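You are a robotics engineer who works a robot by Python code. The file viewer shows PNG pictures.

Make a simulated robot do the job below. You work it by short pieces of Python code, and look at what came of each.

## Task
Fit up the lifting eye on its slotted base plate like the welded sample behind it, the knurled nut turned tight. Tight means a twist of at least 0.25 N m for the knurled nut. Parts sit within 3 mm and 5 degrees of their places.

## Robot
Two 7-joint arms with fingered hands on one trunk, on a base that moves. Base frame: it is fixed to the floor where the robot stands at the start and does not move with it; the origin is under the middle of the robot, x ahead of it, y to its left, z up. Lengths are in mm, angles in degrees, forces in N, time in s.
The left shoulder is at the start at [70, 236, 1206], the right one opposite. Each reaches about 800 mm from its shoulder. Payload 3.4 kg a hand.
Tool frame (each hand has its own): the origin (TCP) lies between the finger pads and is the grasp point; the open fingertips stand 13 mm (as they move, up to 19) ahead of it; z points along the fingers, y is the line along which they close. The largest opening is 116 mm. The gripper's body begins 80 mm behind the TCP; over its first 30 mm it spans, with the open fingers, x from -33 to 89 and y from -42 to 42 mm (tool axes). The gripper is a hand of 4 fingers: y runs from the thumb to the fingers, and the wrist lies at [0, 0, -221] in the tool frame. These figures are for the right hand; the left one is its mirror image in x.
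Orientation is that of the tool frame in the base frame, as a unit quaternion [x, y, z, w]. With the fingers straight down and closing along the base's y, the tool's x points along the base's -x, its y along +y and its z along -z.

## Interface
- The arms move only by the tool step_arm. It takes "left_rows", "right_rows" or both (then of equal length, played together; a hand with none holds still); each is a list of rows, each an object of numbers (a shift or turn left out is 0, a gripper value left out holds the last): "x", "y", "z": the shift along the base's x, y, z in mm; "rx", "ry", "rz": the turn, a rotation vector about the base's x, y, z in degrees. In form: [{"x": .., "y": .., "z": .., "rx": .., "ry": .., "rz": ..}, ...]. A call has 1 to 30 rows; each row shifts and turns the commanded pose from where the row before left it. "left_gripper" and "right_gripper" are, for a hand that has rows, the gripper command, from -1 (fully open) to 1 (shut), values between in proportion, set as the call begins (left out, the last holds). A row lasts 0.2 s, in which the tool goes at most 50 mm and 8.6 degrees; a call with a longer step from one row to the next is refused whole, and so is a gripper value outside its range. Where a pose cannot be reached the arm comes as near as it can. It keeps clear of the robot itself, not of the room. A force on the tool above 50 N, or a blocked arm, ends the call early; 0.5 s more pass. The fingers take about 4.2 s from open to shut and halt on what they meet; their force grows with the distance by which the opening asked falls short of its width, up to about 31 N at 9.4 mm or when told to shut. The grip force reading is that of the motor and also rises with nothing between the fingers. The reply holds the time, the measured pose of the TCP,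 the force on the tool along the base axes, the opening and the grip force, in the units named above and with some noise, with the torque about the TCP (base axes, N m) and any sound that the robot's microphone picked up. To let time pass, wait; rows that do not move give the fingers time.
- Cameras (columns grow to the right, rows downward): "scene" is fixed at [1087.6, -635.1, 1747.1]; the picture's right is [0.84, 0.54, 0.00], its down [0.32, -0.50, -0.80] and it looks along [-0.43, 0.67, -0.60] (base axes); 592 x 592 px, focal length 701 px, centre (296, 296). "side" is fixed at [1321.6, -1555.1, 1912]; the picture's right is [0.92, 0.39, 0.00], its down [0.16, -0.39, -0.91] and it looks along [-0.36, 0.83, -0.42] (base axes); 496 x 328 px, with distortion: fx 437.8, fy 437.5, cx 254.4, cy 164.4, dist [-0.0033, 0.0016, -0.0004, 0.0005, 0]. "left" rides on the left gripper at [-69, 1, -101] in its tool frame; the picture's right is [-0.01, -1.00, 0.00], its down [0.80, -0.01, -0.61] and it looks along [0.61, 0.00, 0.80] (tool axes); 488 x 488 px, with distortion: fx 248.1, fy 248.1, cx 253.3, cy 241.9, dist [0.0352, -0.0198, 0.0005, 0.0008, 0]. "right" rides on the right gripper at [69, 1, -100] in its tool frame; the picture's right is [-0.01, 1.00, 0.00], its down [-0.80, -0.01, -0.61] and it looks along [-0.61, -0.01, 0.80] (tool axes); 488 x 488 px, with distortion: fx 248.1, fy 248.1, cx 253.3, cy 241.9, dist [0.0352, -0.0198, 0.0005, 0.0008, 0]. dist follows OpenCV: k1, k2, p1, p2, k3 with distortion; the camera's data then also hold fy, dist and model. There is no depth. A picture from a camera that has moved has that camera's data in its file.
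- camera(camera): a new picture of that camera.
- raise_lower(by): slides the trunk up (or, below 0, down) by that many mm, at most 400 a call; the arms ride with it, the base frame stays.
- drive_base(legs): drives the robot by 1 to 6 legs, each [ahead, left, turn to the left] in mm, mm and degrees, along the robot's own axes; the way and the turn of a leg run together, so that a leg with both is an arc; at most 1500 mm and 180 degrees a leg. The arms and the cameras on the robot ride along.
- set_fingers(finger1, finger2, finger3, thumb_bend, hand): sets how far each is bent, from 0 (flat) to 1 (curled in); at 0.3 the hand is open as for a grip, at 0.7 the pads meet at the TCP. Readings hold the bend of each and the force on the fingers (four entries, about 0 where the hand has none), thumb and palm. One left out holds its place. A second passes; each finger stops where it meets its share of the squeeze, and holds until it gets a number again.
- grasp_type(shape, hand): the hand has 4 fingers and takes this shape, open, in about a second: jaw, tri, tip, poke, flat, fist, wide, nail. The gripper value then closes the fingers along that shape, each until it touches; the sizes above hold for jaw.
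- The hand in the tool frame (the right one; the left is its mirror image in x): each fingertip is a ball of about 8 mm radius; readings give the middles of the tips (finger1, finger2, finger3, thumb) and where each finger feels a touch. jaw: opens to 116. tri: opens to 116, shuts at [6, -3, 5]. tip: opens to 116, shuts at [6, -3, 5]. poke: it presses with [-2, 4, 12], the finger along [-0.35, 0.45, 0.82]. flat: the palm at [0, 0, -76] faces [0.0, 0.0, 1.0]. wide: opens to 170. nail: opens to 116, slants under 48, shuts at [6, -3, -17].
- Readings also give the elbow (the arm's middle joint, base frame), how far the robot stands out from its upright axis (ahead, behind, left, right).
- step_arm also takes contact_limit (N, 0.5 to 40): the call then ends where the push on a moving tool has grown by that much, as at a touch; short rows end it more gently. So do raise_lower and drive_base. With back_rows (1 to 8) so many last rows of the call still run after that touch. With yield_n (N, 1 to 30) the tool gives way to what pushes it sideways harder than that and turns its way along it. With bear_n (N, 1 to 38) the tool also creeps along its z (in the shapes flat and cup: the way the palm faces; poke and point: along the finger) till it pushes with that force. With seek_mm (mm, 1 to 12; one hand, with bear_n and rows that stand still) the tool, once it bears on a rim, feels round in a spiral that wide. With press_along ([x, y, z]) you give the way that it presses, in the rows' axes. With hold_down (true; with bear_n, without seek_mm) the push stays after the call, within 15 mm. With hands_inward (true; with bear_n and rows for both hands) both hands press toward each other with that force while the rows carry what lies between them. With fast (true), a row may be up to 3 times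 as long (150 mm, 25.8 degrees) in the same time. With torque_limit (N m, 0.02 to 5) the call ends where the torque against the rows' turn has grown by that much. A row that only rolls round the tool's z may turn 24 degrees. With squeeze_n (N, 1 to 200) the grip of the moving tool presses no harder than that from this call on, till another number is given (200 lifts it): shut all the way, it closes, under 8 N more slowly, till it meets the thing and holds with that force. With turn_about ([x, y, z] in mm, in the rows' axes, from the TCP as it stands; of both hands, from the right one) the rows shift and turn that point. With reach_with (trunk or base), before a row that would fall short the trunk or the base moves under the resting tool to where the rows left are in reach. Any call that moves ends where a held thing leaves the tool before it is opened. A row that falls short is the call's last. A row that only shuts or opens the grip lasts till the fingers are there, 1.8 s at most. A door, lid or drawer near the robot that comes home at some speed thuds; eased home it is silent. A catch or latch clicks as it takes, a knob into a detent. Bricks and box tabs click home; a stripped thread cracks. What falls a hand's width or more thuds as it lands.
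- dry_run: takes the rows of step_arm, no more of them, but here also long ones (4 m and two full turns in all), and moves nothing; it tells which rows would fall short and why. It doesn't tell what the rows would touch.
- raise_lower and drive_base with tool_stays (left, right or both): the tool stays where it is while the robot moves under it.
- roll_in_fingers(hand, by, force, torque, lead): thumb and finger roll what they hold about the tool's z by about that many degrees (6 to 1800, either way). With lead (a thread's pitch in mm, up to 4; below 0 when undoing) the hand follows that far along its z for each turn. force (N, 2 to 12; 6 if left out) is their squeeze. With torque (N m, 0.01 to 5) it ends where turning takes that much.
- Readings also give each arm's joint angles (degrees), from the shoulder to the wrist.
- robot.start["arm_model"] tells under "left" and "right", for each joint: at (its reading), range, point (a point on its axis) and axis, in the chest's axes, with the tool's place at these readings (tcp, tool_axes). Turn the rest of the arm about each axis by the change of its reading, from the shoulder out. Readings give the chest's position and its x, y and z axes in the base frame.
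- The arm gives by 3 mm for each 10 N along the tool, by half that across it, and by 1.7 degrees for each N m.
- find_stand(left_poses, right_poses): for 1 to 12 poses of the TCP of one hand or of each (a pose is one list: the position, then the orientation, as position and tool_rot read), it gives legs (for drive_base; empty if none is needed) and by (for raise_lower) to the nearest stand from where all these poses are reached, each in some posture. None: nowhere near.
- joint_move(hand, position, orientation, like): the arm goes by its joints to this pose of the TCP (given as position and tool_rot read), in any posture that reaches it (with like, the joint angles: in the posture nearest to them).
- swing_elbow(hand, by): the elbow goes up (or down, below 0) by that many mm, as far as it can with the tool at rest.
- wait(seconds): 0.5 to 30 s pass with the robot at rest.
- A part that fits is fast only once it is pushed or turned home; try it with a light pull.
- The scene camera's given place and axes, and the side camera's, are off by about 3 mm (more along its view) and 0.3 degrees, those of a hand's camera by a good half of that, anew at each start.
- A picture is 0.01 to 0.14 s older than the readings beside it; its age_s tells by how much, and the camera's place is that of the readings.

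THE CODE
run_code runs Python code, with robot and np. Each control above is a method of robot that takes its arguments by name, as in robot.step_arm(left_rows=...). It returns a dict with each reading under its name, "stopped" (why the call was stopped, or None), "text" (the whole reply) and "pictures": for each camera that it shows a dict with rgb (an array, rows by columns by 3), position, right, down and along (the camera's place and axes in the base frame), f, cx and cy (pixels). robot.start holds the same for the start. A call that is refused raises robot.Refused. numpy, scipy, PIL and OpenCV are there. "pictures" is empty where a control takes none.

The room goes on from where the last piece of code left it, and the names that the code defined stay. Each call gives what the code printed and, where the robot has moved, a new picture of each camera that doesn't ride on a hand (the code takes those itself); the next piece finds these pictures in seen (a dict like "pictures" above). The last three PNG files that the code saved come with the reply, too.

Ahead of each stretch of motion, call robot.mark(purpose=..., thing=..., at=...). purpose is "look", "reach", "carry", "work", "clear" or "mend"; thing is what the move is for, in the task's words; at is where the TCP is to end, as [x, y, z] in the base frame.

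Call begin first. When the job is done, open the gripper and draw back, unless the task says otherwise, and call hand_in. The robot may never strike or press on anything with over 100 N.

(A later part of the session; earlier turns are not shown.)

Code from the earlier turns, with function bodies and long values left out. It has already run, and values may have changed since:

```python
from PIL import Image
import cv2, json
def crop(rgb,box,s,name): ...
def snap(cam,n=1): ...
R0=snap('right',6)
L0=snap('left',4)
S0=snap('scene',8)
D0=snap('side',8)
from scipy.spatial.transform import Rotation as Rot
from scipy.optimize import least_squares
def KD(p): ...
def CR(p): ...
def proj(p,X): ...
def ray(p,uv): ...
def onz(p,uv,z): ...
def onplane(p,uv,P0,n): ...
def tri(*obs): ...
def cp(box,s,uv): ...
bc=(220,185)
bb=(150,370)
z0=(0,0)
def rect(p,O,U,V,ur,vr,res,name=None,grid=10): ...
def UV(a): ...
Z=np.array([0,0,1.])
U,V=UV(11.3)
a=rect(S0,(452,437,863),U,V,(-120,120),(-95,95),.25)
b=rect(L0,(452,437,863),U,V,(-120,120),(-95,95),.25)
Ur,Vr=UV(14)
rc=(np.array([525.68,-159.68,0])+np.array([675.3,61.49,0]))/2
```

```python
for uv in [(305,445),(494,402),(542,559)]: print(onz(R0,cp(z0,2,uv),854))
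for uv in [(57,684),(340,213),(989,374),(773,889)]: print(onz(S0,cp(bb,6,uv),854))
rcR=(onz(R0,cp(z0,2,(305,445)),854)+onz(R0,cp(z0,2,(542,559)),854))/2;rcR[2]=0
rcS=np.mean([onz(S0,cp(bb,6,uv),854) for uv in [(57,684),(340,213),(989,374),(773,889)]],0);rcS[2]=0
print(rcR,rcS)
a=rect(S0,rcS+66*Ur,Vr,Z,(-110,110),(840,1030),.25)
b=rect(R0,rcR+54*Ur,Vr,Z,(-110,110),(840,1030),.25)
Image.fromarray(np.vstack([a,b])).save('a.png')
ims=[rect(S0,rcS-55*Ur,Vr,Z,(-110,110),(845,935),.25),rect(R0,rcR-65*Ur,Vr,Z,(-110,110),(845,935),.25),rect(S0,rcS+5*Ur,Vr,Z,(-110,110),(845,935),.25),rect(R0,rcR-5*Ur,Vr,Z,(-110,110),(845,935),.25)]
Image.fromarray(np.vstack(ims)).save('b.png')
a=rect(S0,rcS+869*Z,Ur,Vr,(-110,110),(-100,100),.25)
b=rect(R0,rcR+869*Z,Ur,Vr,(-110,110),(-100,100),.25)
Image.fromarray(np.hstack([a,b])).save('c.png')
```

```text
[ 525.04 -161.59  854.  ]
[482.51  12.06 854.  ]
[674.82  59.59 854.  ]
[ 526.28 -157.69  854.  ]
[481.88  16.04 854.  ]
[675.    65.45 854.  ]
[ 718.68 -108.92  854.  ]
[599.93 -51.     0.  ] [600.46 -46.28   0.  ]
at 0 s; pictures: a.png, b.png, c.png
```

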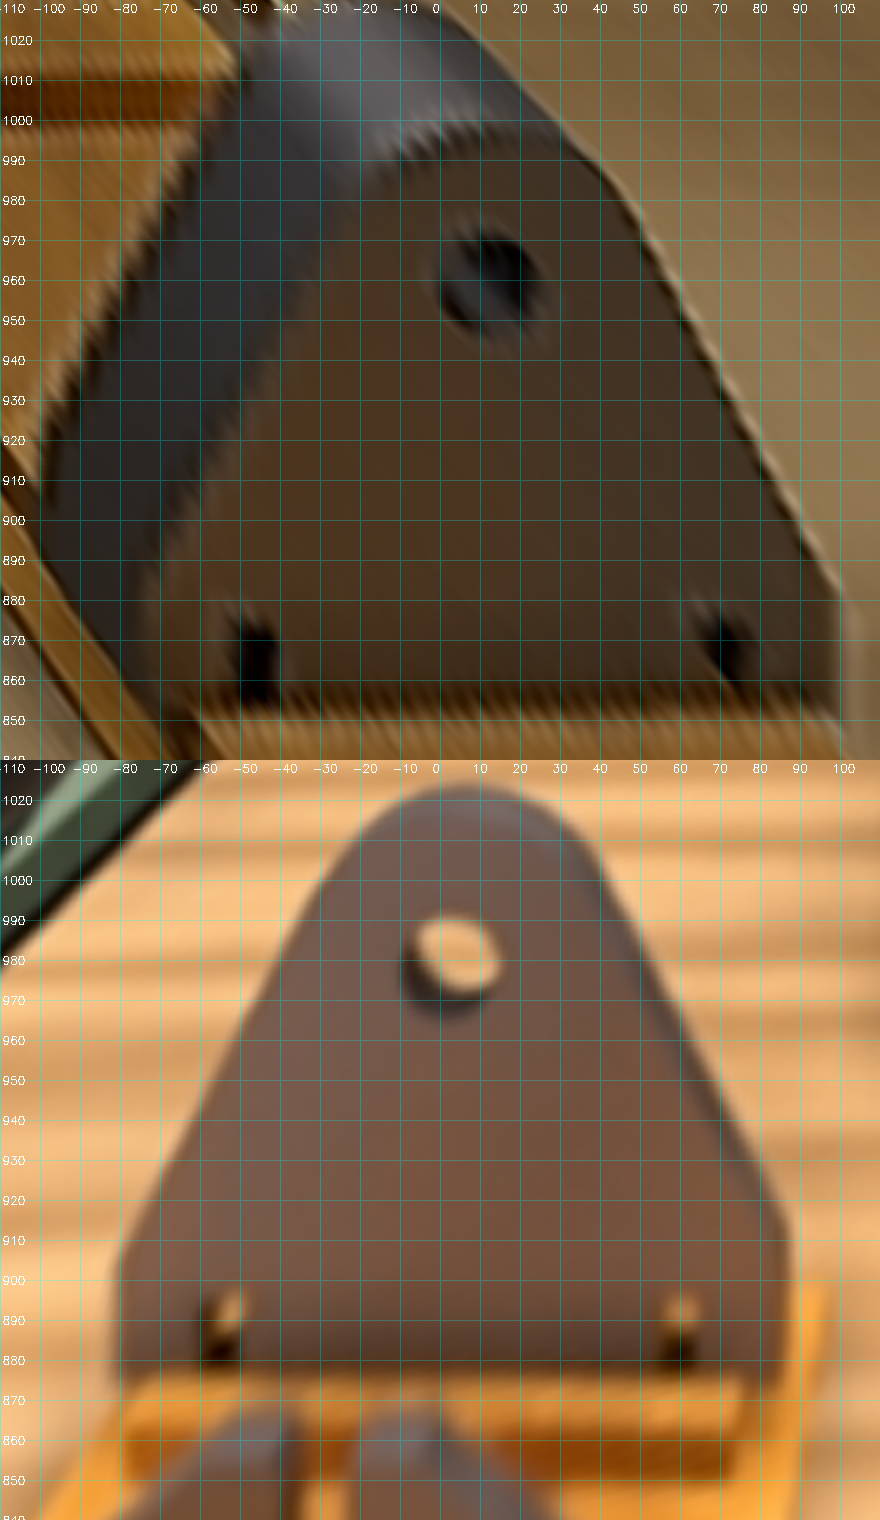

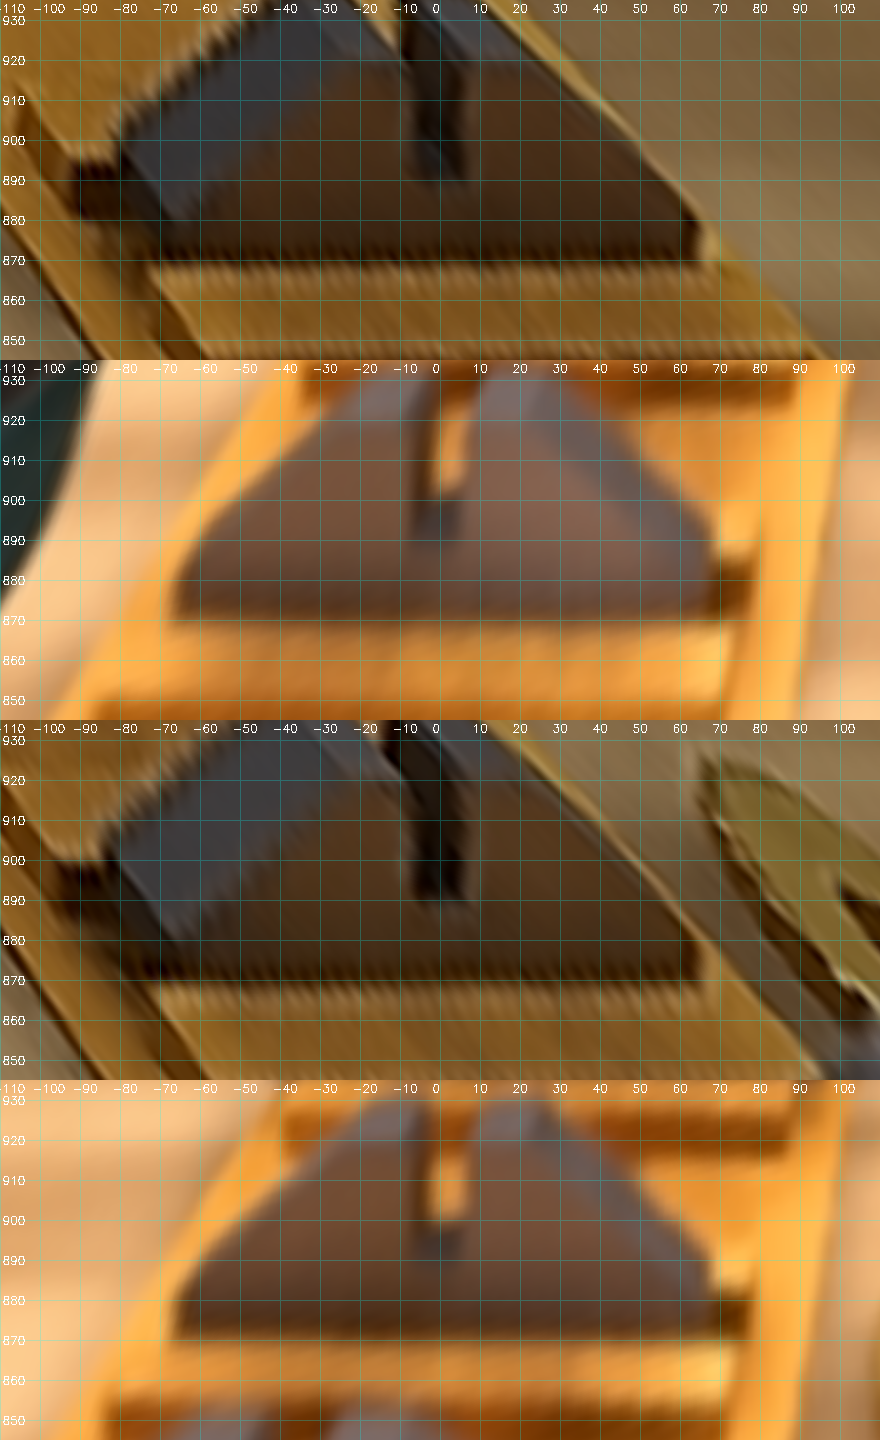

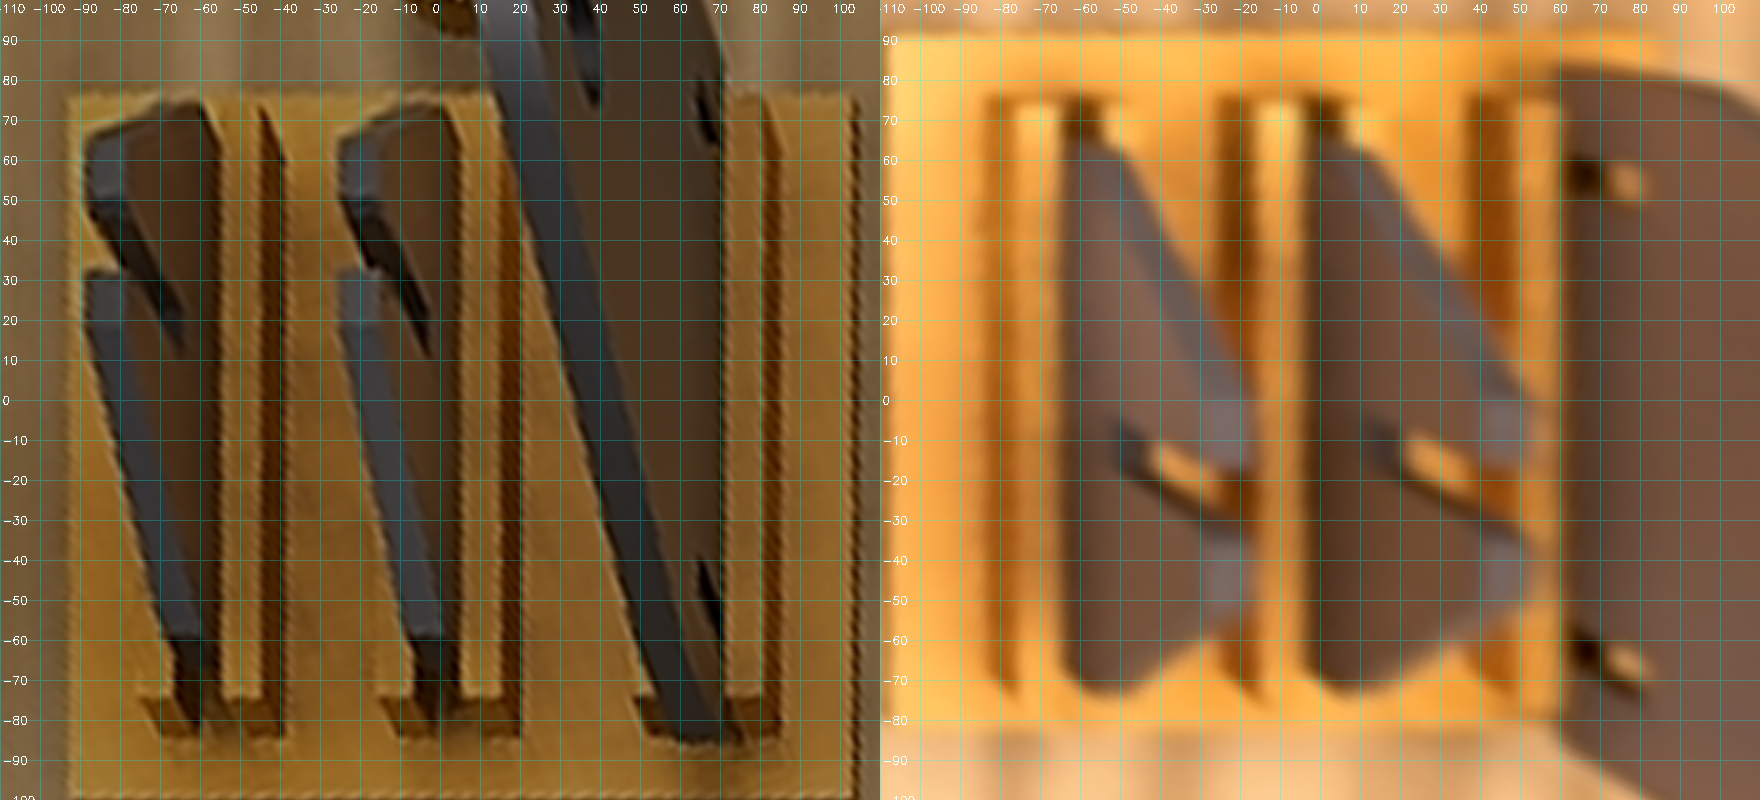

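```python
AM=robot.start['arm_model']
def fk(h,q,pts=False):
    m=AM[h];R=np.eye(3);t=np.zeros(3);P=[]
    for i in range(7):
        p=np.array(m['point'][i]);P.append(R@p+t)
        Ri=cv2.Rodrigues(np.array(m['axis'][i])*np.radians(q[i]-m['at'][i]))[0]
        t=R@(p-Ri@p)+t;R=R@Ri
    T=R@np.array(m['tcp'])+t;Rt=R@np.array(m['tool_axes']).T
    return (T,Rt,P) if pts else (T,Rt)
def Rz(a): return Rot.from_euler('z',a,degrees=True).as_matrix()
RD=np.diag([-1.,1,-1])
def down(yaw): return Rz(yaw)@RD
def Q(R): return Rot.from_matrix(R).as_quat().tolist()
def ik(h,pos,R,stand,q0=None,w=0.02):
    x,y,hd,cz=stand;Rc=Rz(hd);pc=Rc.T@(np.array(pos)-[x,y,cz]);Rt=Rc.T@R
    rg=np.array(AM[h]['range']);mid=rg.mean(1);hw=(rg[:,1]-rg[:,0])/2
    if q0 is None: q0=[50,30,-50,70,90,-70,0] if h=='right' else [50,30,50,70,-90,70,0]
    def f(q):
        T,Rq=fk(h,q);return np.r_[T-pc,np.degrees(cv2.Rodrigues(Rq@Rt.T)[0][:,0])*4,w*100*((q-mid)/hw)**3]
    r=least_squares(f,np.clip(q0,rg[:,0]+.1,rg[:,1]-.1),bounds=(rg[:,0],rg[:,1]),max_nfev=60)
    return r.x,np.linalg.norm(r.fun[:6]),np.min(np.minimum(r.x-rg[:,0],rg[:,1]-r.x))
Ub,Vb=UV(11.0);BP=np.array([444.8,435.8,863])
RH=np.array([Z,Ub,Vb]).T;LH=np.array([-Z,Ub,-Vb]).T
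print(np.linalg.det(RH),np.linalg.det(LH))
RH2=np.array([-Ub,Z,Vb]).T
poses={'g1':('right',(540.7,-65.8,903),down(-76)),'lug':('right',(663,-35.3,985),down(-76)),'lugup':('right',(663,-35.3,1060),down(-76)),
'gn':('right',(387.6,424.7,900),down(-79)),'gf':('right',(502,447,900),down(-79)),'lp':('right',(444.8,435.8,1020),down(11)),
'pin':('right',(330,678,885),down(11)),'r2':('right',(470,179,862),down(-79)),'nut':('right',(569,73,862),down(-79)),
'RH':('right',BP+103*Z-25*Vb,RH),'LH':('left',BP+103*Z+25*Vb,LH),'LH2':('left',BP+103*Z+120*Vb,LH),'r1':('left',(454,278,862),down(60)),'lpin':('left',(311,674,880),down(100))}
for u,v,hd in [(120,300,14),(130,350,14),(130,380,14),(130,320,25),(130,300,35)]:
    xy=u*Ur+v*Vr;st=(xy[0],xy[1],hd,1206);print(u,v,hd,xy)
    for k,(h,p,R) in poses.items():
        q,e,m=ik(h,p,R,st);print('  ',k,q.round(),round(e,1),round(m))
print(robot.find_stand(right_poses=[list(map(float,p))+Q(R) for k,(h,p,R) in poses.items() if h=='right'],left_poses=[list(map(float,p))+Q(R) for k,(h,p,R) in poses.items() if h=='left'])['text'])
```

```text
1.0 1.0
120 300 14 [ 43.86 320.12   0.  ]
   g1 [ 16.  91. -30.  99.  88. -76.   9.] 0.0 39
   lug [ 89.  65. -88.  66.  89. -91.   1.] 0.0 24
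   lugup [103.  63. -96.  63.  93. -98.   0.] 0.0 17
   gn [  85.   15. -101.  105.   82.  -80.   94.] 0.0 35
   gf [ 82.  10. -96.  78.  84. -82.  72.] 0.0 33
   lp [103.  14. -97.  95. 102. -85.  -8.] 0.0 30
   pin [ 70. -23. -90.  61.  69. -78.  -2.] 61.4 0
   r2 [ 64.  65. -85. 121.  71. -80.  60.] 0.0 23
   nut [ 62.  70. -78.  98.  78. -78.  32.] 0.0 37
   RH [  5.  22. -18. 101. 109. -66.   8.] 0.0 43
   LH [   8.   18.  -11.   94.  -72.   81. -172.] 0.0 0
   LH2 [   8.   16.    6.   88.  -73.   99. -172.] 0.1 0
   r1 [  77.  -12.  -99.   69. -100.   80.   39.] 0.0 11
   lpin [  39.   76.  -58.  129. -110.   83.   47.] 0.1 15
130 350 14 [ 41.47 371.05   0.  ]
   g1 [ 10.  95. -28.  91.  94. -71.  -1.] 0.0 44
   lug [ 88.  65. -87.  57.  88. -91.  -8.] 0.0 24
   lugup [102.  63. -94.  54.  91. -99.  -9.] 0.0 16
   gn [  85.   25. -101.  115.   80.  -80.   94.] 0.0 29
   gf [ 83.  20. -97.  89.  84. -81.  72.] 0.0 34
   lp [104.  25. -98. 105. 102. -85.  -8.] 0.0 30
   pin [ 70. -23. -90.  62.  70. -84.  -2.] 24.4 0
   r2 [ 56.  74. -77. 122.  72. -78.  52.] 0.0 22
   nut [ 57.  75. -73.  96.  80. -76.  24.] 0.0 39
   RH [  0.  25. -11. 102. 113. -72.   7.] 0.0 42
   LH [   8.   16.  -18.   97.  -74.   74. -171.] 0.0 1
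   LH2 [   5.   18.   -3.   94.  -71.   89. -172.] 0.0 0
   r1 [  69.  -23.  -91.   55. -110.   85.   35.] 0.6 0
   lpin [  57.   70.  -78.  132. -111.   83.   58.] 0.1 12
130 380 14 [ 34.21 400.16   0.  ]
   g1 [  6.  93. -24.  85.  95. -73.  -7.] 0.0 42
   lug [ 84.  62. -78.  47.  83. -93. -15.] 0.0 22
   lugup [101.  60. -93.  44.  89. -99. -17.] 0.0 16
   gn [  84.   32. -101.  119.   79.  -80.   91.] 0.0 25
   gf [ 83.  26. -97.  92.  83. -81.  70.] 0.0 34
   lp [104.  31. -99. 109. 101. -85. -10.] 0.0 30
   pin [ 71. -23. -90.  61.  71. -87.  -3.] 3.2 0
   r2 [ 51.  78. -72. 121.  73. -77.  46.] 0.0 23
   nut [ 55.  76. -71.  92.  81. -76.  18.] 0.0 39
   RH [ -1.  28.  -8. 101. 116. -75.   6.] 0.0 40
   LH [   9.   15.  -22.   96.  -76.   70. -171.] 0.0 1
   LH2 [   6.   19.   -9.   95.  -71.   83. -172.] 0.0 0
   r1 [  68.  -23.  -90.   56. -112.   82.   36.] 21.4 0
   lpin [  65.   64.  -87.  132. -111.   83.   64.] 0.1 12
130 320 25 [ 48.72 341.94   0.  ]
   g1 [ 45. 113. -74. 103. 101. -61.   1.] 0.0 34
   lug [ 64.  88. -63.  76.  89. -91.  -1.] 0.0 24
   lugup [  91.   86.  -77.   74.   86. -103.   -2.] 0.0 12
   gn [  84.   34. -101.  121.   78.  -81.  103.] 0.0 23
   gf [ 83.  32. -96.  98.  83. -81.  81.] 0.0 34
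   lp [104.  35. -99. 113. 101. -85.   1.] 0.0 30
   pin [ 73. -23. -90.  53.  74. -85.   0.] 2.6 0
   r2 [ 21.  89. -48. 132.  71. -72.  60.] 0.0 12
   nut [ 12.  95. -37. 108.  87. -64.  30.] 0.0 36
   RH [-14.  24.   1. 112. 111. -68.   7.] 0.0 32
   LH [  16.    6.  -20.   85.  -80.   85. -172.] 0.1 0
   LH2 [  17.    2.    0.   80.  -86.  105. -172.] 0.5 0
   r1 [  65.  -23.  -90.   62. -115.   84.   31.] 22.1 0
   lpin [  72.   58.  -91.  122. -107.   81.   50.] 0.1 22
130 300 35 [ 53.56 322.54   0.  ]
   g1 [ 52. 127. -90. 109. 104. -55.  -2.] 0.0 20
   lug [ -37.   69.   57.   85.   71. -106.   -2.] 0.0 9
   lugup [ -37.   75.   66.   83.   73. -115.   -2.] 0.0 0
   gn [ 81.  43. -99. 128.  76. -82. 110.] 0.0 16
   gf [ 81.  45. -95. 107.  81. -82.  87.] 0.0 33
   lp [104.  46. -99. 120. 100. -87.   8.] 0.0 24
   pin [ 77. -13. -93.  60.  79. -84.   8.] 0.0 10
   r2 [ 20. 107. -56. 139.  72. -56.  68.] 0.0 5
   nut [ 33. 110. -70. 115.  92. -52.  32.] 0.0 29
   RH [-26.  19.  14. 119. 111. -68.   6.] 0.0 25
   LH [  22.   -7.  -18.   74.  -90.   95. -172.] 7.7 0
   LH2 [  26.   -3.   -5.   69.  -90.  107. -172.] 13.3 0
   r1 [  62.  -23.  -90.   68. -119.   83.   26.] 45.6 0
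   lpin [  81.   44.  -99.  112. -102.   78.   44.] 0.0 32
legs: None
by: None
at 0 s; pictures: scene, side
```

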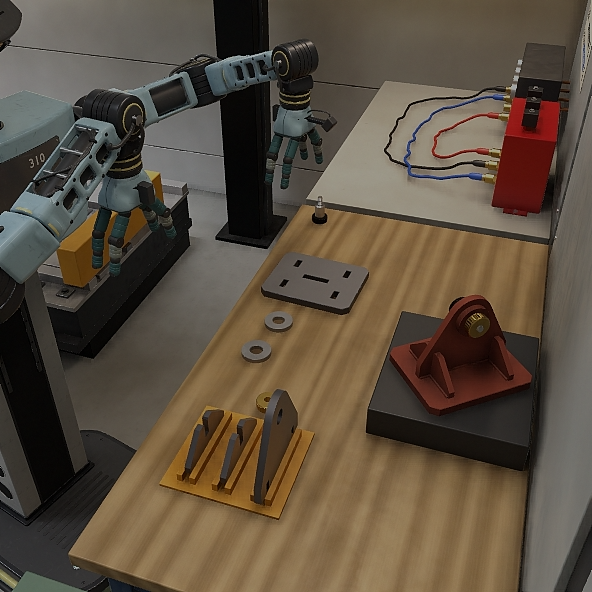

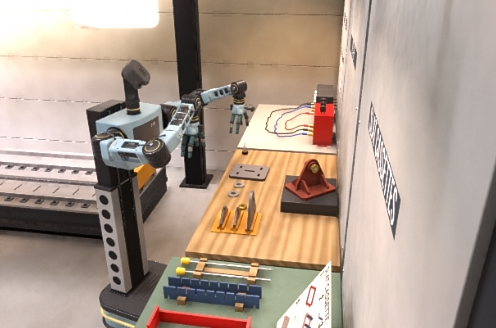

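```python
from scipy.spatial.transform import Slerp
from scipy.ndimage import gaussian_filter1d
ST=dict(robot.start)
def upd(r):
    ST.update({k:v for k,v in r.items() if k!='pictures'});return r
def pose(h): return np.array(ST[h+'_position'],float),Rot.from_quat(ST[h+'_tool_rot']).as_matrix()
def gv(w): return float(np.clip(1-2*w/116,-1,1))
def show(h,r=None):
    r=r or ST
    print('t',r['time_s'],'stop',r['stopped'],'|',h,r[h+'_position'],r[h+'_tool_rot'],'F',r[h+'_wrist_force'],'T',r[h+'_ft_torque'],'w',r[h+'_gripper_width'],'ff',r[h+'_finger forces'],'q',r[h+'_joint angles'])
def mkrows(P,Rs):
    rows=[]
    for i in range(1,len(P)):
        d=P[i]-P[i-1];w=Rot.from_matrix(Rs[i]@Rs[i-1].T).as_rotvec(degrees=True)
        rows.append(dict(x=float(d[0]),y=float(d[1]),z=float(d[2]),rx=float(w[0]),ry=float(w[1]),rz=float(w[2])))
    return rows
def path(h,way,v=40,w=7.5,n=None,start=None,rnd=0.06,ret=False):
    p0,R0_=start or pose(h)
    P=[np.array(p0,float)];Rs=[R0_]
    for p,R in way:
        P.append(np.array(p,float));Rs.append(Rs[-1] if R is None else R)
    s=[0]
    for i in range(1,len(P)):
        s.append(s[-1]+max(np.linalg.norm(P[i]-P[i-1])/v,np.degrees(Rot.from_matrix(Rs[i]@Rs[i-1].T).magnitude())/w,1e-3))
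    s=np.array(s);L=s[-1];ss=np.linspace(0,L,401)
    PP=np.array([np.interp(ss,s,np.array(P)[:,k]) for k in range(3)]).T
    if len(P)>2 and rnd:
        ext=np.vstack([2*PP[0]-PP[:0:-1],PP,2*PP[-1]-PP[-2::-1]]);PP=gaussian_filter1d(ext,rnd*400,axis=0)[400:801]
    if n is None: n=int(np.ceil(L+(1.9 if L>2 else 0.3)))
    wt=np.array([min(1,(i+1)/2.8,(n-i)/2.8) for i in range(n)]);t=np.r_[0,np.cumsum(wt)/wt.sum()]*L;t=np.clip(t,0,L)
    Pn=np.array([np.interp(t,ss,PP[:,k]) for k in range(3)]).T;Rn=Slerp(s,Rot.from_matrix(np.array(Rs)))(t).as_matrix()
    return (Pn,Rn) if ret else mkrows(Pn,Rn)
def run(h,rows,g=None,quiet=False,**kw):
    a={h+'_rows':rows};a.update(kw)
    if g is not None: a[h+'_gripper']=g
    r=upd(robot.step_arm(**a))
    if not quiet: show(h,r)
    return r
def dry(h,rows):
    t=robot.dry_run(**{h+'_rows':rows})['text'];print(len(rows),'rows:',t);return t
def mark(p,t,a): robot.mark(purpose=p,thing=t,at=[float(x) for x in a])
def snap(cam,n=4):
    rs=[robot.camera(camera=cam) for i in range(n)];ps=[r['pictures'][cam] for r in rs]
    p=dict(ps[-1]); p['rgb']=np.mean([q['rgb'].astype(float) for q in ps],0).round().astype(np.uint8)
    for k in ('position','right','down','along'): p[k]=np.mean([q[k] for q in ps],0)
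    p['st']=dict(ST);p['cam']=cam
    return p
r=robot.camera(camera='right');print(r.keys(),r['text'])
G1=rcR-60.5*Ur;G2=rcR+2*Ur;print(G1,G2)
rows=path('right',[(G1+975*Z,down(-76))]);dry('right',rows)
mark('reach','first gusset',G1+900*Z)
r=run('right',rows,gv(40));print(r['text'])
R1=snap('right',5);crop(R1['rgb'],(0,0,488,488),2,'a.png')
```

```text
dict_keys(['stopped', 'text', 'taken', 'pictures']) taken
[541.23 -65.63   0.  ] [601.87 -50.51   0.  ]
13 rows: every row is in reach
right fingertips at the last pose, as now bent (base frame): [[600.0, -34.0, 970.0], [609.0, -71.0, 970.0], [481.0, -103.0, 970.0], [472.0, -66.0, 970.0]]
t 3.8 stop None | right [541.1, -68.6, 976.0] [0.615, 0.789, 0.002, 0.001] F [0.6, 0.5, 0.2] T [0.0, 0.01, 0.03] w 40.4 ff [0.0, 0.1, 0.0, 0.1, 0.0, 0.1] q [88.3, 19.5, -89.1, 73.8, 88.2, -89.5, 40.1]
time_s: 3.8
left_position: [376.5, 458.2, 1102.9]
left_tool_rot: [0.0, 1.0, -0.001, -0.002]
left_wrist_force: [0.1, 0.5, 0.3]
left_ft_torque: [-0.01, 0.02, -0.02]
left_gripper_width: 115.7
left_finger_force: 0.2
left_shape: jaw
left_bend: [0.3, 0.3, 0.3, 0.3]
left_finger forces: [0.1, 0.0, 0.0, 0.0, 0.1, 0.0]
left_fingertips: [[-18.8, 66.0, 5.0], [18.6, 65.8, 5.8], [17.7, -65.9, 5.1], [-18.9, -66.1, 5.0]]
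left_joint angles: [-2.4, 88.0, 24.9, 106.2, -85.4, 112.0, -73.4]
left_elbow: [96.0, 506.9, 1207.2]
right_position: [541.1, -68.6, 976.0]
right_tool_rot: [0.615, 0.789, 0.002, 0.001]
right_wrist_force: [0.6, 0.5, 0.2]
right_ft_torque: [0.0, 0.01, 0.03]
right_gripper_width: 40.4
right_finger_force: 0.1
right_shape: jaw
right_bend: [0.56, 0.56, 0.56, 0.56]
right_finger forces: [0.0, 0.1, 0.0, 0.1, 0.0, 0.1]
right_fingertips: [[19.3, 28.6, 4.0], [-18.8, 27.8, 4.0], [-18.8, -28.1, 3.3], [18.9, -28.9, 5.9]]
right_joint angles: [88.3, 19.5, -89.1, 73.8, 88.2, -89.5, 40.1]
right_elbow: [337.0, -300.0, 1200.1]
right joints allow a turn about the tool's z of: [130.0, -210.0]
trunk travel left (down, up): [-713.0, 227.0]
robot x, y, heading: [-0.9, -2.3, 0.0]
stands out: [609.0, 263.0, 569.0, 364.0]
chest position: [1.8, 0.7, 1207.1]
chest axes: [[1.0, 0.0, -0.0026], [0.0, 1.0, -0.0014], [0.0026, 0.0014, 1.0]]
at 4 s; pictures: scene, side, a.png
```

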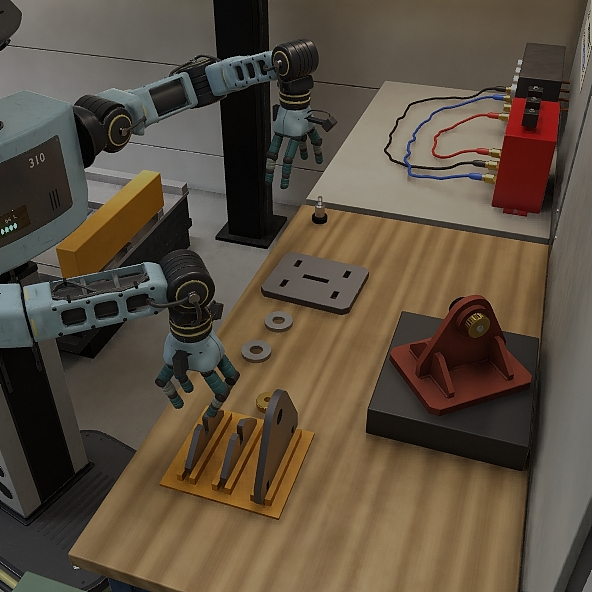

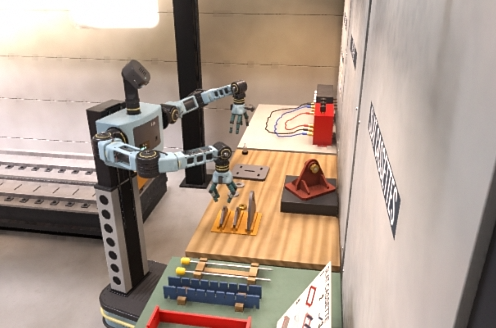

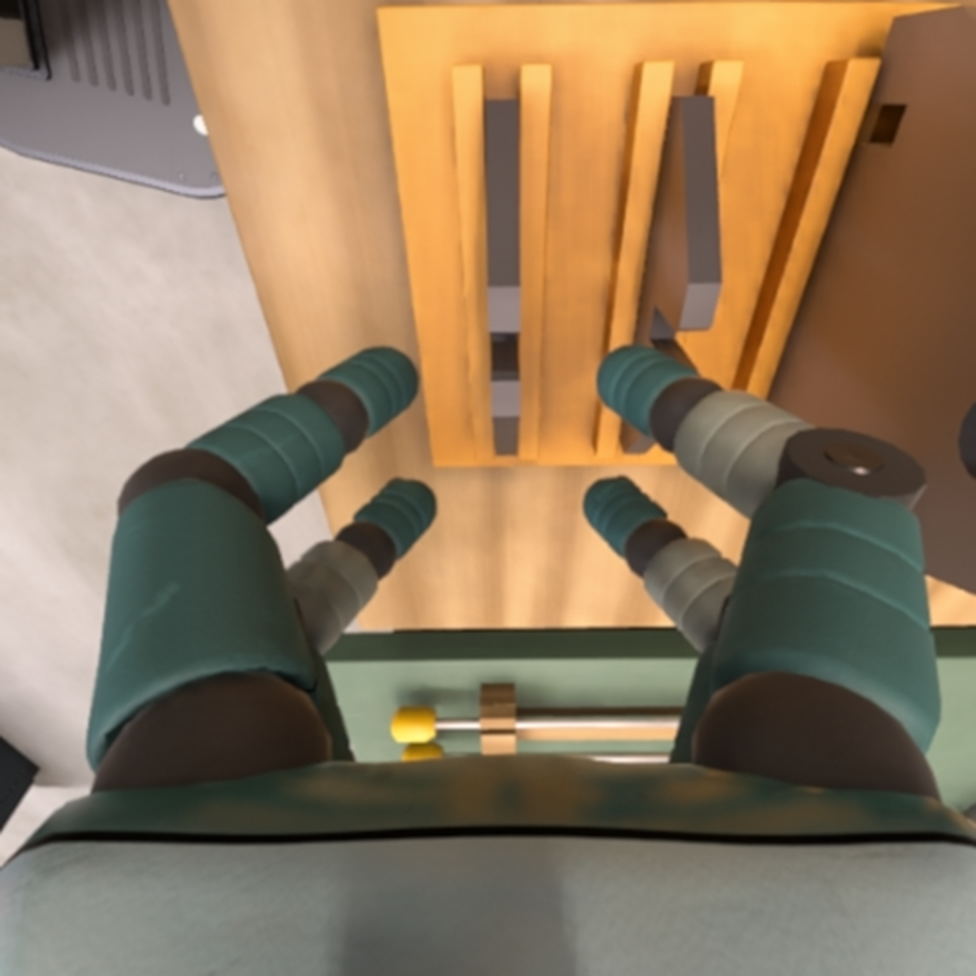

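```python
b0=(140,190)
print('g1 far top',tri((R1,cp(z0,2,(504,309))),(R0,cp(b0,6,(412,363)))))
print('g1 near top',tri((R1,cp(z0,2,(506,398))),(R0,cp(b0,6,(308,384)))))
print('g2 far top',tri((R1,cp(z0,2,(699,305))),(R0,cp(b0,6,(486,513)))))
print('rack corner',tri((R1,cp(z0,2,(378,8))),(R0,cp(z0,2,(494,402)))))
print('rack corner',tri((R1,cp(z0,2,(433,466))),(R0,cp(z0,2,(305,445)))))
print('lug notch',tri((R1,cp(z0,2,(899,123))),(R0,cp(b0,6,(678,552)))))
a=rect(R1,rcR+919*Z,Ur,Vr,(-80,30),(-40,40),.125,'a.png')
b=rect(R1,rcR+869*Z,Ur,Vr,(-110,90),(-90,90),.2,'b.png')
crop(R1['rgb'],(215,20,375,240),5,'c.png')
```

```text
g1 far top (array([537.54, -50.67, 920.05]), [0.62, 0.62])
g1 near top (array([545.52, -80.76, 918.97]), [0.62, 0.62])
g2 far top (array([595.94, -35.73, 919.46]), [0.53, 0.53])
rack corner (array([481.37,  12.29, 856.2 ]), [0.15, 0.15])
rack corner (array([ 524.47, -161.19,  854.94]), [0.06, 0.06])
lug notch (array([639.24,  20.77, 894.85]), [0.38, 0.38])
at 4 s; pictures: a.png, b.png, c.png
```

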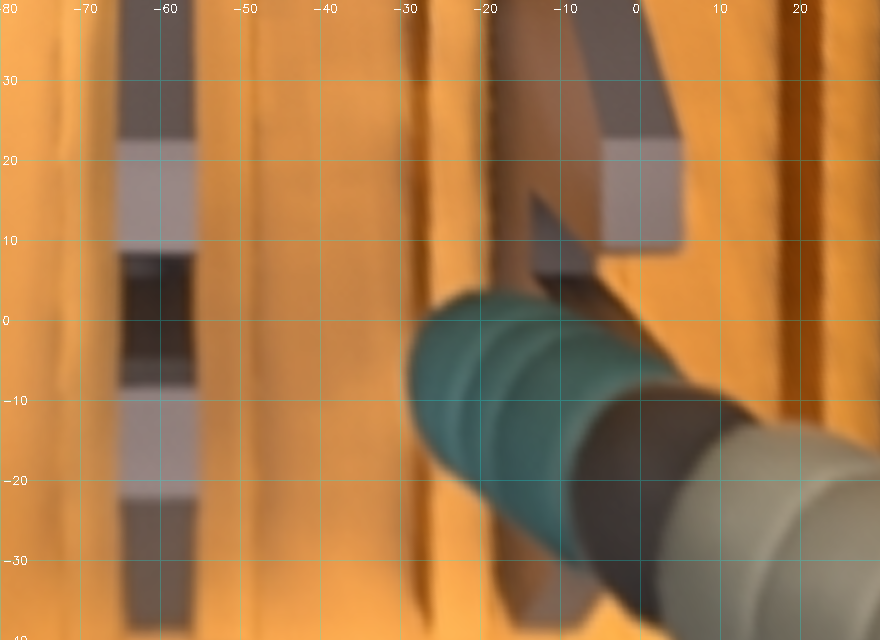

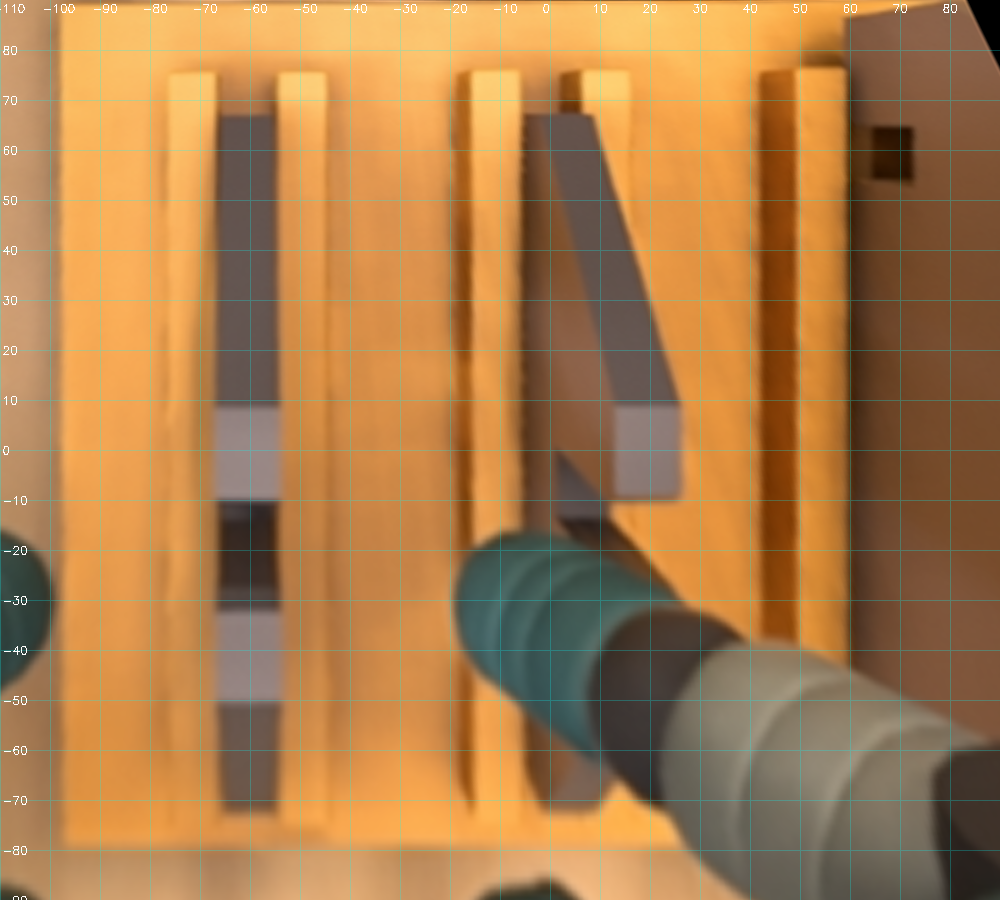

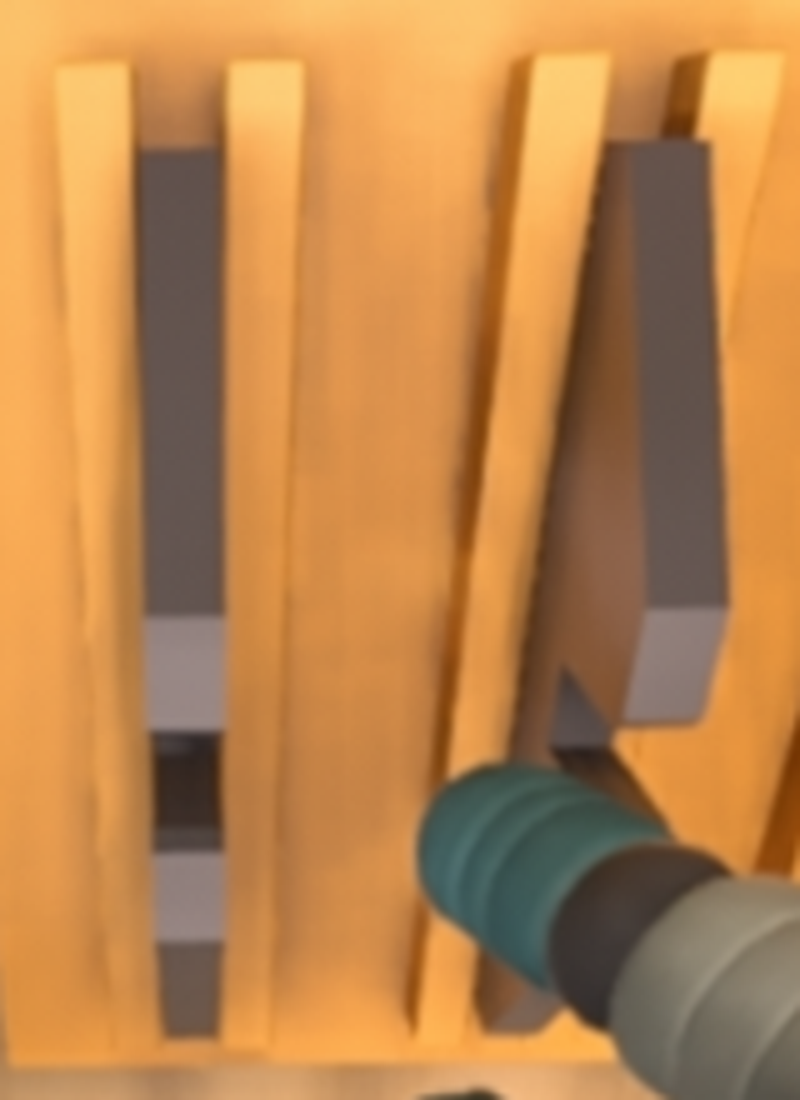

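```python
p,R=pose('right')
a=rect(R1,p+19*R[:,0],R[:,1],-R[:,2],(-90,90),(-20,80),.2)
p0=np.array(robot.start['right_position']);Rs_=Rot.from_quat(robot.start['right_tool_rot']).as_matrix()
b=rect(R0,p0+19*Rs_[:,0],Rs_[:,1],-Rs_[:,2],(-90,90),(-20,80),.2)
Image.fromarray(np.vstack([a,b])).save('a.png')
S1=snap('scene',4);crop(S1['rgb'],(140,320,320,520),5,'b.png')
```

```text
at 4 s; pictures: a.png, b.png
```

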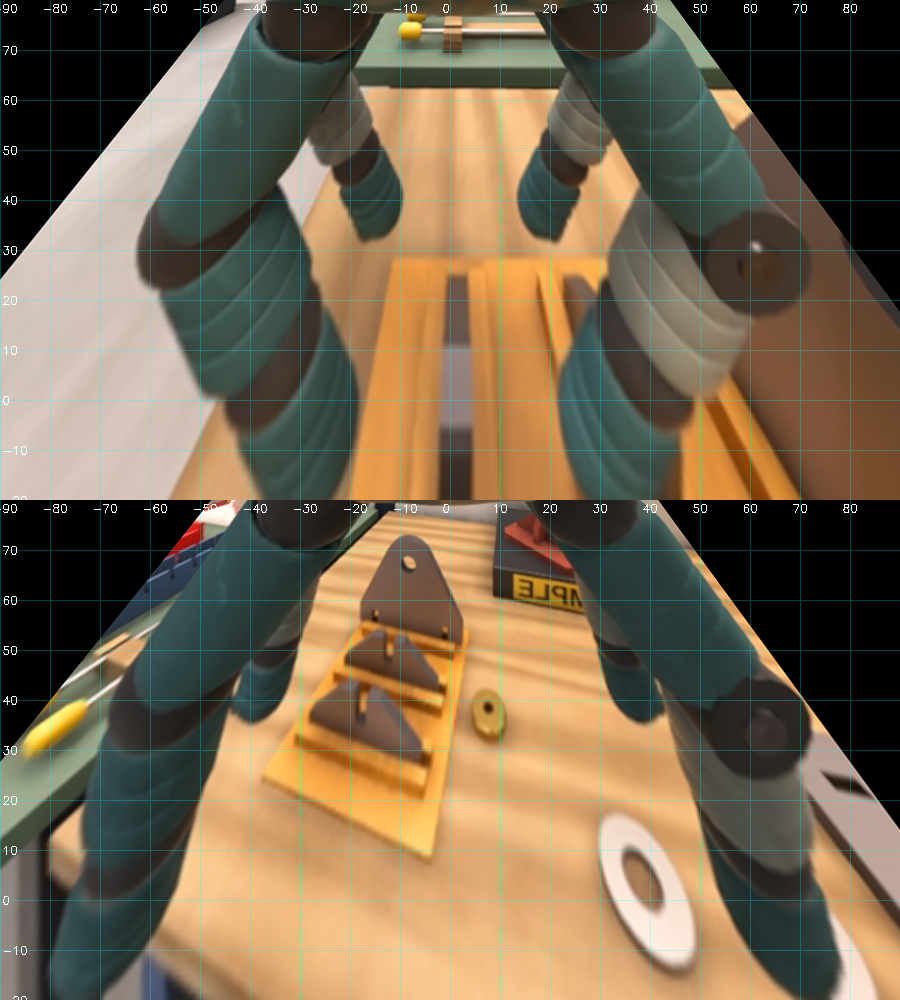

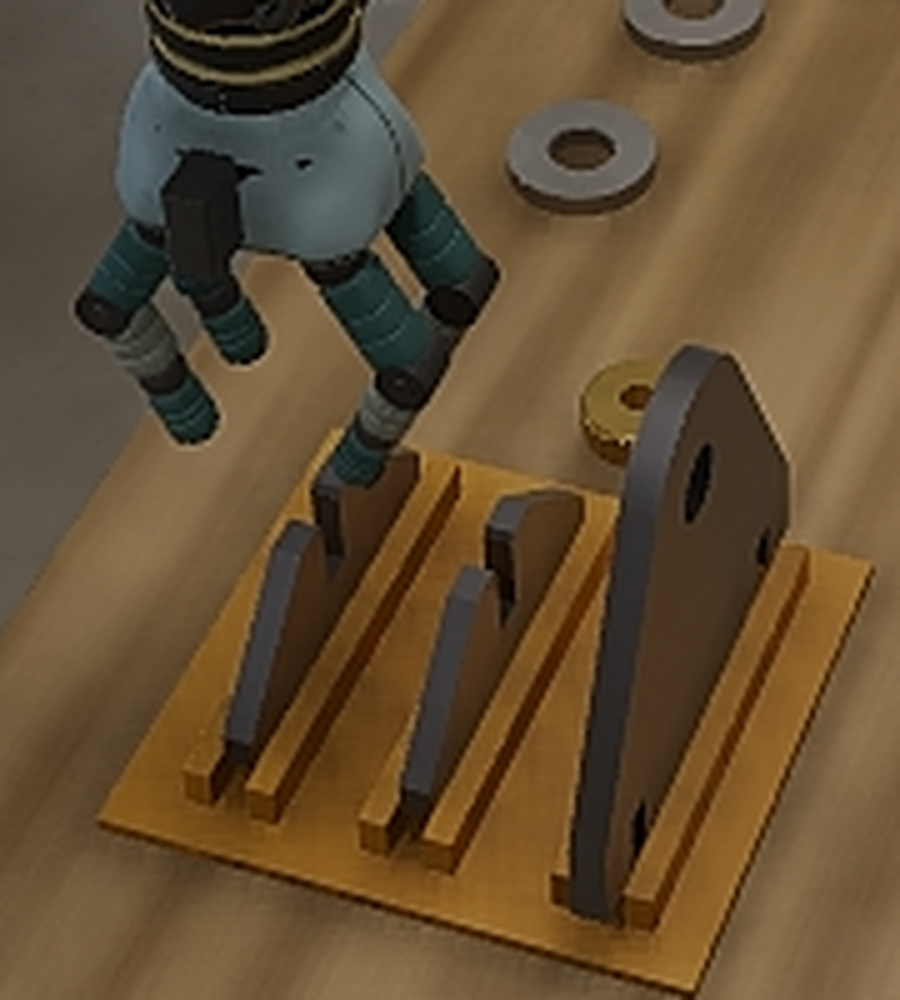

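```python
def overlay(p,polys,box,s,name=None,cols=None):
    im=np.array(Image.fromarray(p['rgb']).crop(box).resize(((box[2]-box[0])*s,(box[3]-box[1])*s),Image.BICUBIC))
    for i,P in enumerate(polys):
        uv=(proj(p,P)-box[:2]+.5)*s-.5
        c=(cols[i] if cols else (0,255,0))
        if len(uv)==1: cv2.drawMarker(im,tuple(int(x) for x in uv[0].round()),c,0,10,1)
        else: cv2.polylines(im,[np.clip(uv*16,-1e6,1e6).round().astype(np.int32)],False,c,1,cv2.LINE_AA,4)
    if name: Image.fromarray(im).save(name)
    return im
def circ(C,n,r,N=48):
    n=np.array(n,float);n/=np.linalg.norm(n);a=np.cross(n,[0.3,0.5,0.1]);a/=np.linalg.norm(a);b=np.cross(n,a);t=np.linspace(0,2*np.pi,N+1)
    return np.array(C)+r*(np.outer(np.cos(t),a)+np.outer(np.sin(t),b))
def tips(w): return np.array([[19,w/2+8,5],[-19,w/2+8,5],[-19,-w/2-8,5],[19,-w/2-8,5]])
for nm,P,(p,R) in [('R0',R0,(p0,Rs_)),('R1',R1,pose('right'))]:
    print(nm,R.T@(P['position']-p),(CR(P)@R).round(4).tolist())
p,R=pose('right')
a=overlay(R1,[circ(p+R@t,p+R@t-R1['position'],8) for t in tips(40.4)],(70,160,430,290),3)
b=overlay(R0,[circ(p0+Rs_@t,p0+Rs_@t-R0['position'],8) for t in tips(116)],(70,160,430,290),3)
pl,Rl=pose('left')
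print('L0',Rl.T@(L0['position']-pl),(CR(L0)@Rl).round(4).tolist())
c=overlay(L0,[circ(pl+Rl@t,pl+Rl@t-L0['position'],8) for t in tips(116)],(70,160,430,290),3)
Image.fromarray(np.vstack([a,b,c])).save('a.png')
for i in range(3):
    q=robot.camera(camera='right')['pictures']['right'];print(q['position'],q['along'].tolist())
```

```text
R0 [  67.5   -0.4 -101. ] [[-0.0102, 0.9999, 0.0003], [-0.7956, -0.0079, -0.6058], [-0.6057, -0.0064, 0.7956]]
R1 [ 69.14   1.83 -99.63] [[-0.0088, 1.0, -0.0023], [-0.7954, -0.0084, -0.6061], [-0.606, -0.0035, 0.7954]]
L0 [-67.     1.7  -99.77] [[-0.009, -1.0, 0.002], [0.7963, -0.0084, -0.6048], [0.6048, -0.0038, 0.7964]]
[ 525.6   -1.3 1075.7] [0.1477, -0.587, -0.7959]
[ 525.6   -1.3 1075.7] [0.1477, -0.587, -0.7959]
[ 525.6   -1.3 1075.7] [0.1477, -0.587, -0.7959]
at 4 s; pictures: a.png
```

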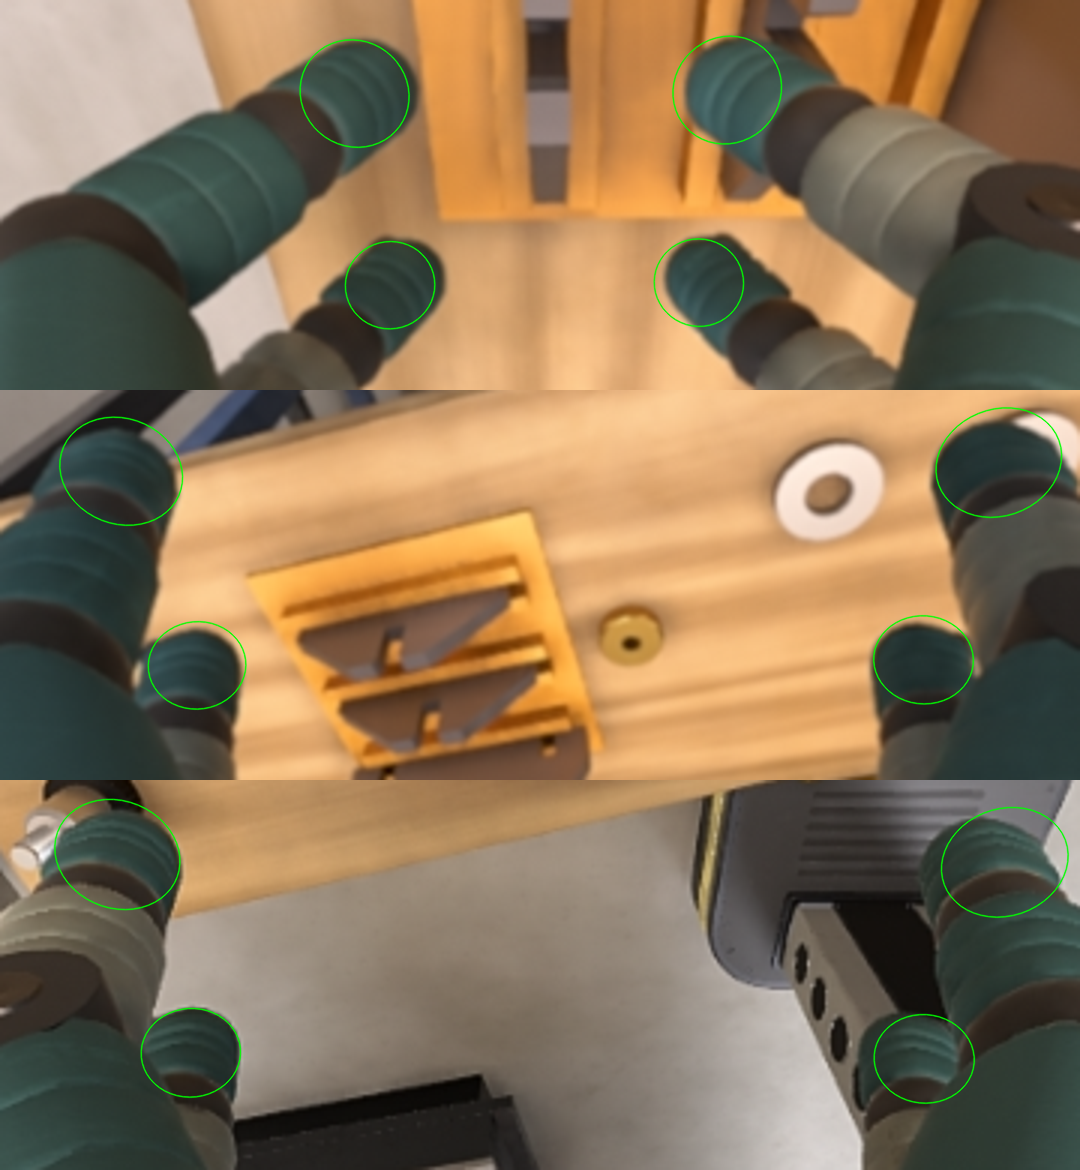

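```python
def ortho(M):
    u,s,vt=np.linalg.svd(np.array(M,float));return u@vt
MT={'right':(np.array([68.8,0.1,-100.2]),ortho([[-0.0095,1,-0.001],[-0.7955,-0.0082,-0.606],[-0.6059,-0.005,0.7955]])),
    'left':(np.array([-68.6,0.6,-100.6]),ortho([[-0.009,-1.0,0.002],[0.7963,-0.0084,-0.6055],[0.6055,-0.0038,0.7964]]))}
def tp(P):
    t,M=MT[P['cam']];R=CR(P).T@M;return P['position']-R@t,R
R0['cam']='right';L0['cam']='left'
def now(h):
    q=dict(robot.camera(camera=h)['pictures'][h]);q['cam']=h;return tp(q)
def rerr(R,Rt): return Rot.from_matrix(R@Rt.T).as_rotvec(degrees=True)
def go(h,way,g=None,v=40,w=7.5,n=None,rnd=.06,hold=0,check=False,**kw):
    rows=path(h,way,v,w,n,start=now(h),rnd=rnd)+[{'x':0.}]*hold
    if check:
        t=dry(h,rows)
        if not t.startswith('every row is in reach'): raise RuntimeError('reach')
    r=run(h,rows,g,**kw)
    p,R=now(h);print('   eff',p,'err',p-way[-1][0],'' if way[-1][1] is None else rerr(R,way[-1][1]))
    for l in r['text'].split('\n'):
        if 'sound' in l or 'heard' in l or 'touch' in l: print('   ',l)
    return r
print(tp(R1)[0],rerr(tp(R1)[1],down(-76)))
G1=rcR-60.4*Ur+0.1*Vr
r=go('right',[(G1+904*Z,down(-76))],gv(24),v=25)
R2=snap('right');crop(R2['rgb'],(0,0,488,488),2,'a.png')
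if max(r['right_finger forces'])<1 and not r['stopped']:
    r=run('right',[{'x':0.}],1);print(r['text'])
    R3=snap('right');crop(R3['rgb'],(0,0,488,488),2,'b.png')
```

```text
[542.88 -67.82 975.45] [ 0.12 -0.31  0.17]
t 5.4 stop None | right [537.8, -67.2, 906.3] [0.617, 0.787, -0.002, 0.0] F [0.2, -0.6, -0.2] T [0.0, 0.0, -0.01] w 24.0 ff [0.1, 0.0, 0.0, 0.0, 0.0, 0.0] q [81.3, 18.4, -91.5, 71.8, 83.4, -83.4, 40.1]
   eff [540.02 -67.99 905.58] err [-1.28 -2.47  1.58] [-0.1   0.12 -0.1 ]
t 8.3 stop None | right [538.1, -67.2, 903.7] [0.617, 0.787, -0.002, 0.0] F [0.2, 0.7, 0.2] T [0.02, -0.02, -0.01] w 7.8 ff [29.1, 27.3, 27.7, 0.0, 28.1, 0.0] q [81.3, 18.4, -91.6, 71.9, 83.3, -83.3, 40.2]
time_s: 8.3
left_position: [376.8, 458.2, 1102.9]
left_tool_rot: [0.0, 1.0, -0.001, -0.002]
left_wrist_force: [-0.3, 0.3, 0.0]
left_mean force: [-0.04, 0.01, 0.17]
left_ft_torque: [-0.05, -0.01, 0.05]
left_gripper_width: 115.7
left_finger_force: 0.1
left_shape: jaw
left_bend: [0.3, 0.3, 0.3, 0.3]
left_finger forces: [0.0, 0.1, 0.1, 0.0, 0.0, 0.0]
left_fingertips: [[-18.8, 66.0, 5.0], [18.6, 65.8, 5.8], [17.7, -65.9, 5.1], [-18.9, -66.1, 5.0]]
left_joint angles: [-2.4, 88.0, 24.9, 106.3, -85.4, 112.1, -73.3]
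left_elbow: [93.5, 510.0, 1209.4]
right_position: [538.1, -67.2, 903.7]
right_tool_rot: [0.617, 0.787, -0.002, 0.0]
right_wrist_force: [0.2, 0.7, 0.2]
right_mean force: [0.22, 0.29, 0.13]
right_ft_torque: [0.02, -0.02, -0.01]
right_gripper_width: 7.8
right_finger_force: 31.0
right_shape: jaw
right_bend: [0.68, 0.68, 0.7, 0.68]
right_finger forces: [29.1, 27.3, 27.7, 0.0, 28.1, 0.0]
right_fingertips: [[19.2, 10.9, 3.9], [-19.0, 11.7, 3.6], [-19.4, -8.2, 3.9], [18.9, -8.6, 2.6]]
right_touch: [[19.3, 5.7, 4.0], [-18.9, 7.2, 4.2], [-19.8, -2.8, 4.2], [18.1, -4.0, 3.5]]
right_joint angles: [81.3, 18.4, -91.6, 71.9, 83.3, -83.3, 40.2]
right_elbow: [334.5, -294.8, 1165.1]
right joints allow a turn about the tool's z of: [130.0, -210.0]
trunk travel left (down, up): [-713.0, 227.0]
robot x, y, heading: [-0.9, -2.3, 0.0]
stands out: [596.0, 263.0, 569.0, 359.0]
chest position: [4.2, 1.5, 1206.8]
chest axes: [[1.0, 0.0, -0.0031], [0.0, 1.0, -0.0014], [0.0031, 0.0014, 1.0]]
at 8 s; pictures: scene, side, a.png, b.png
```

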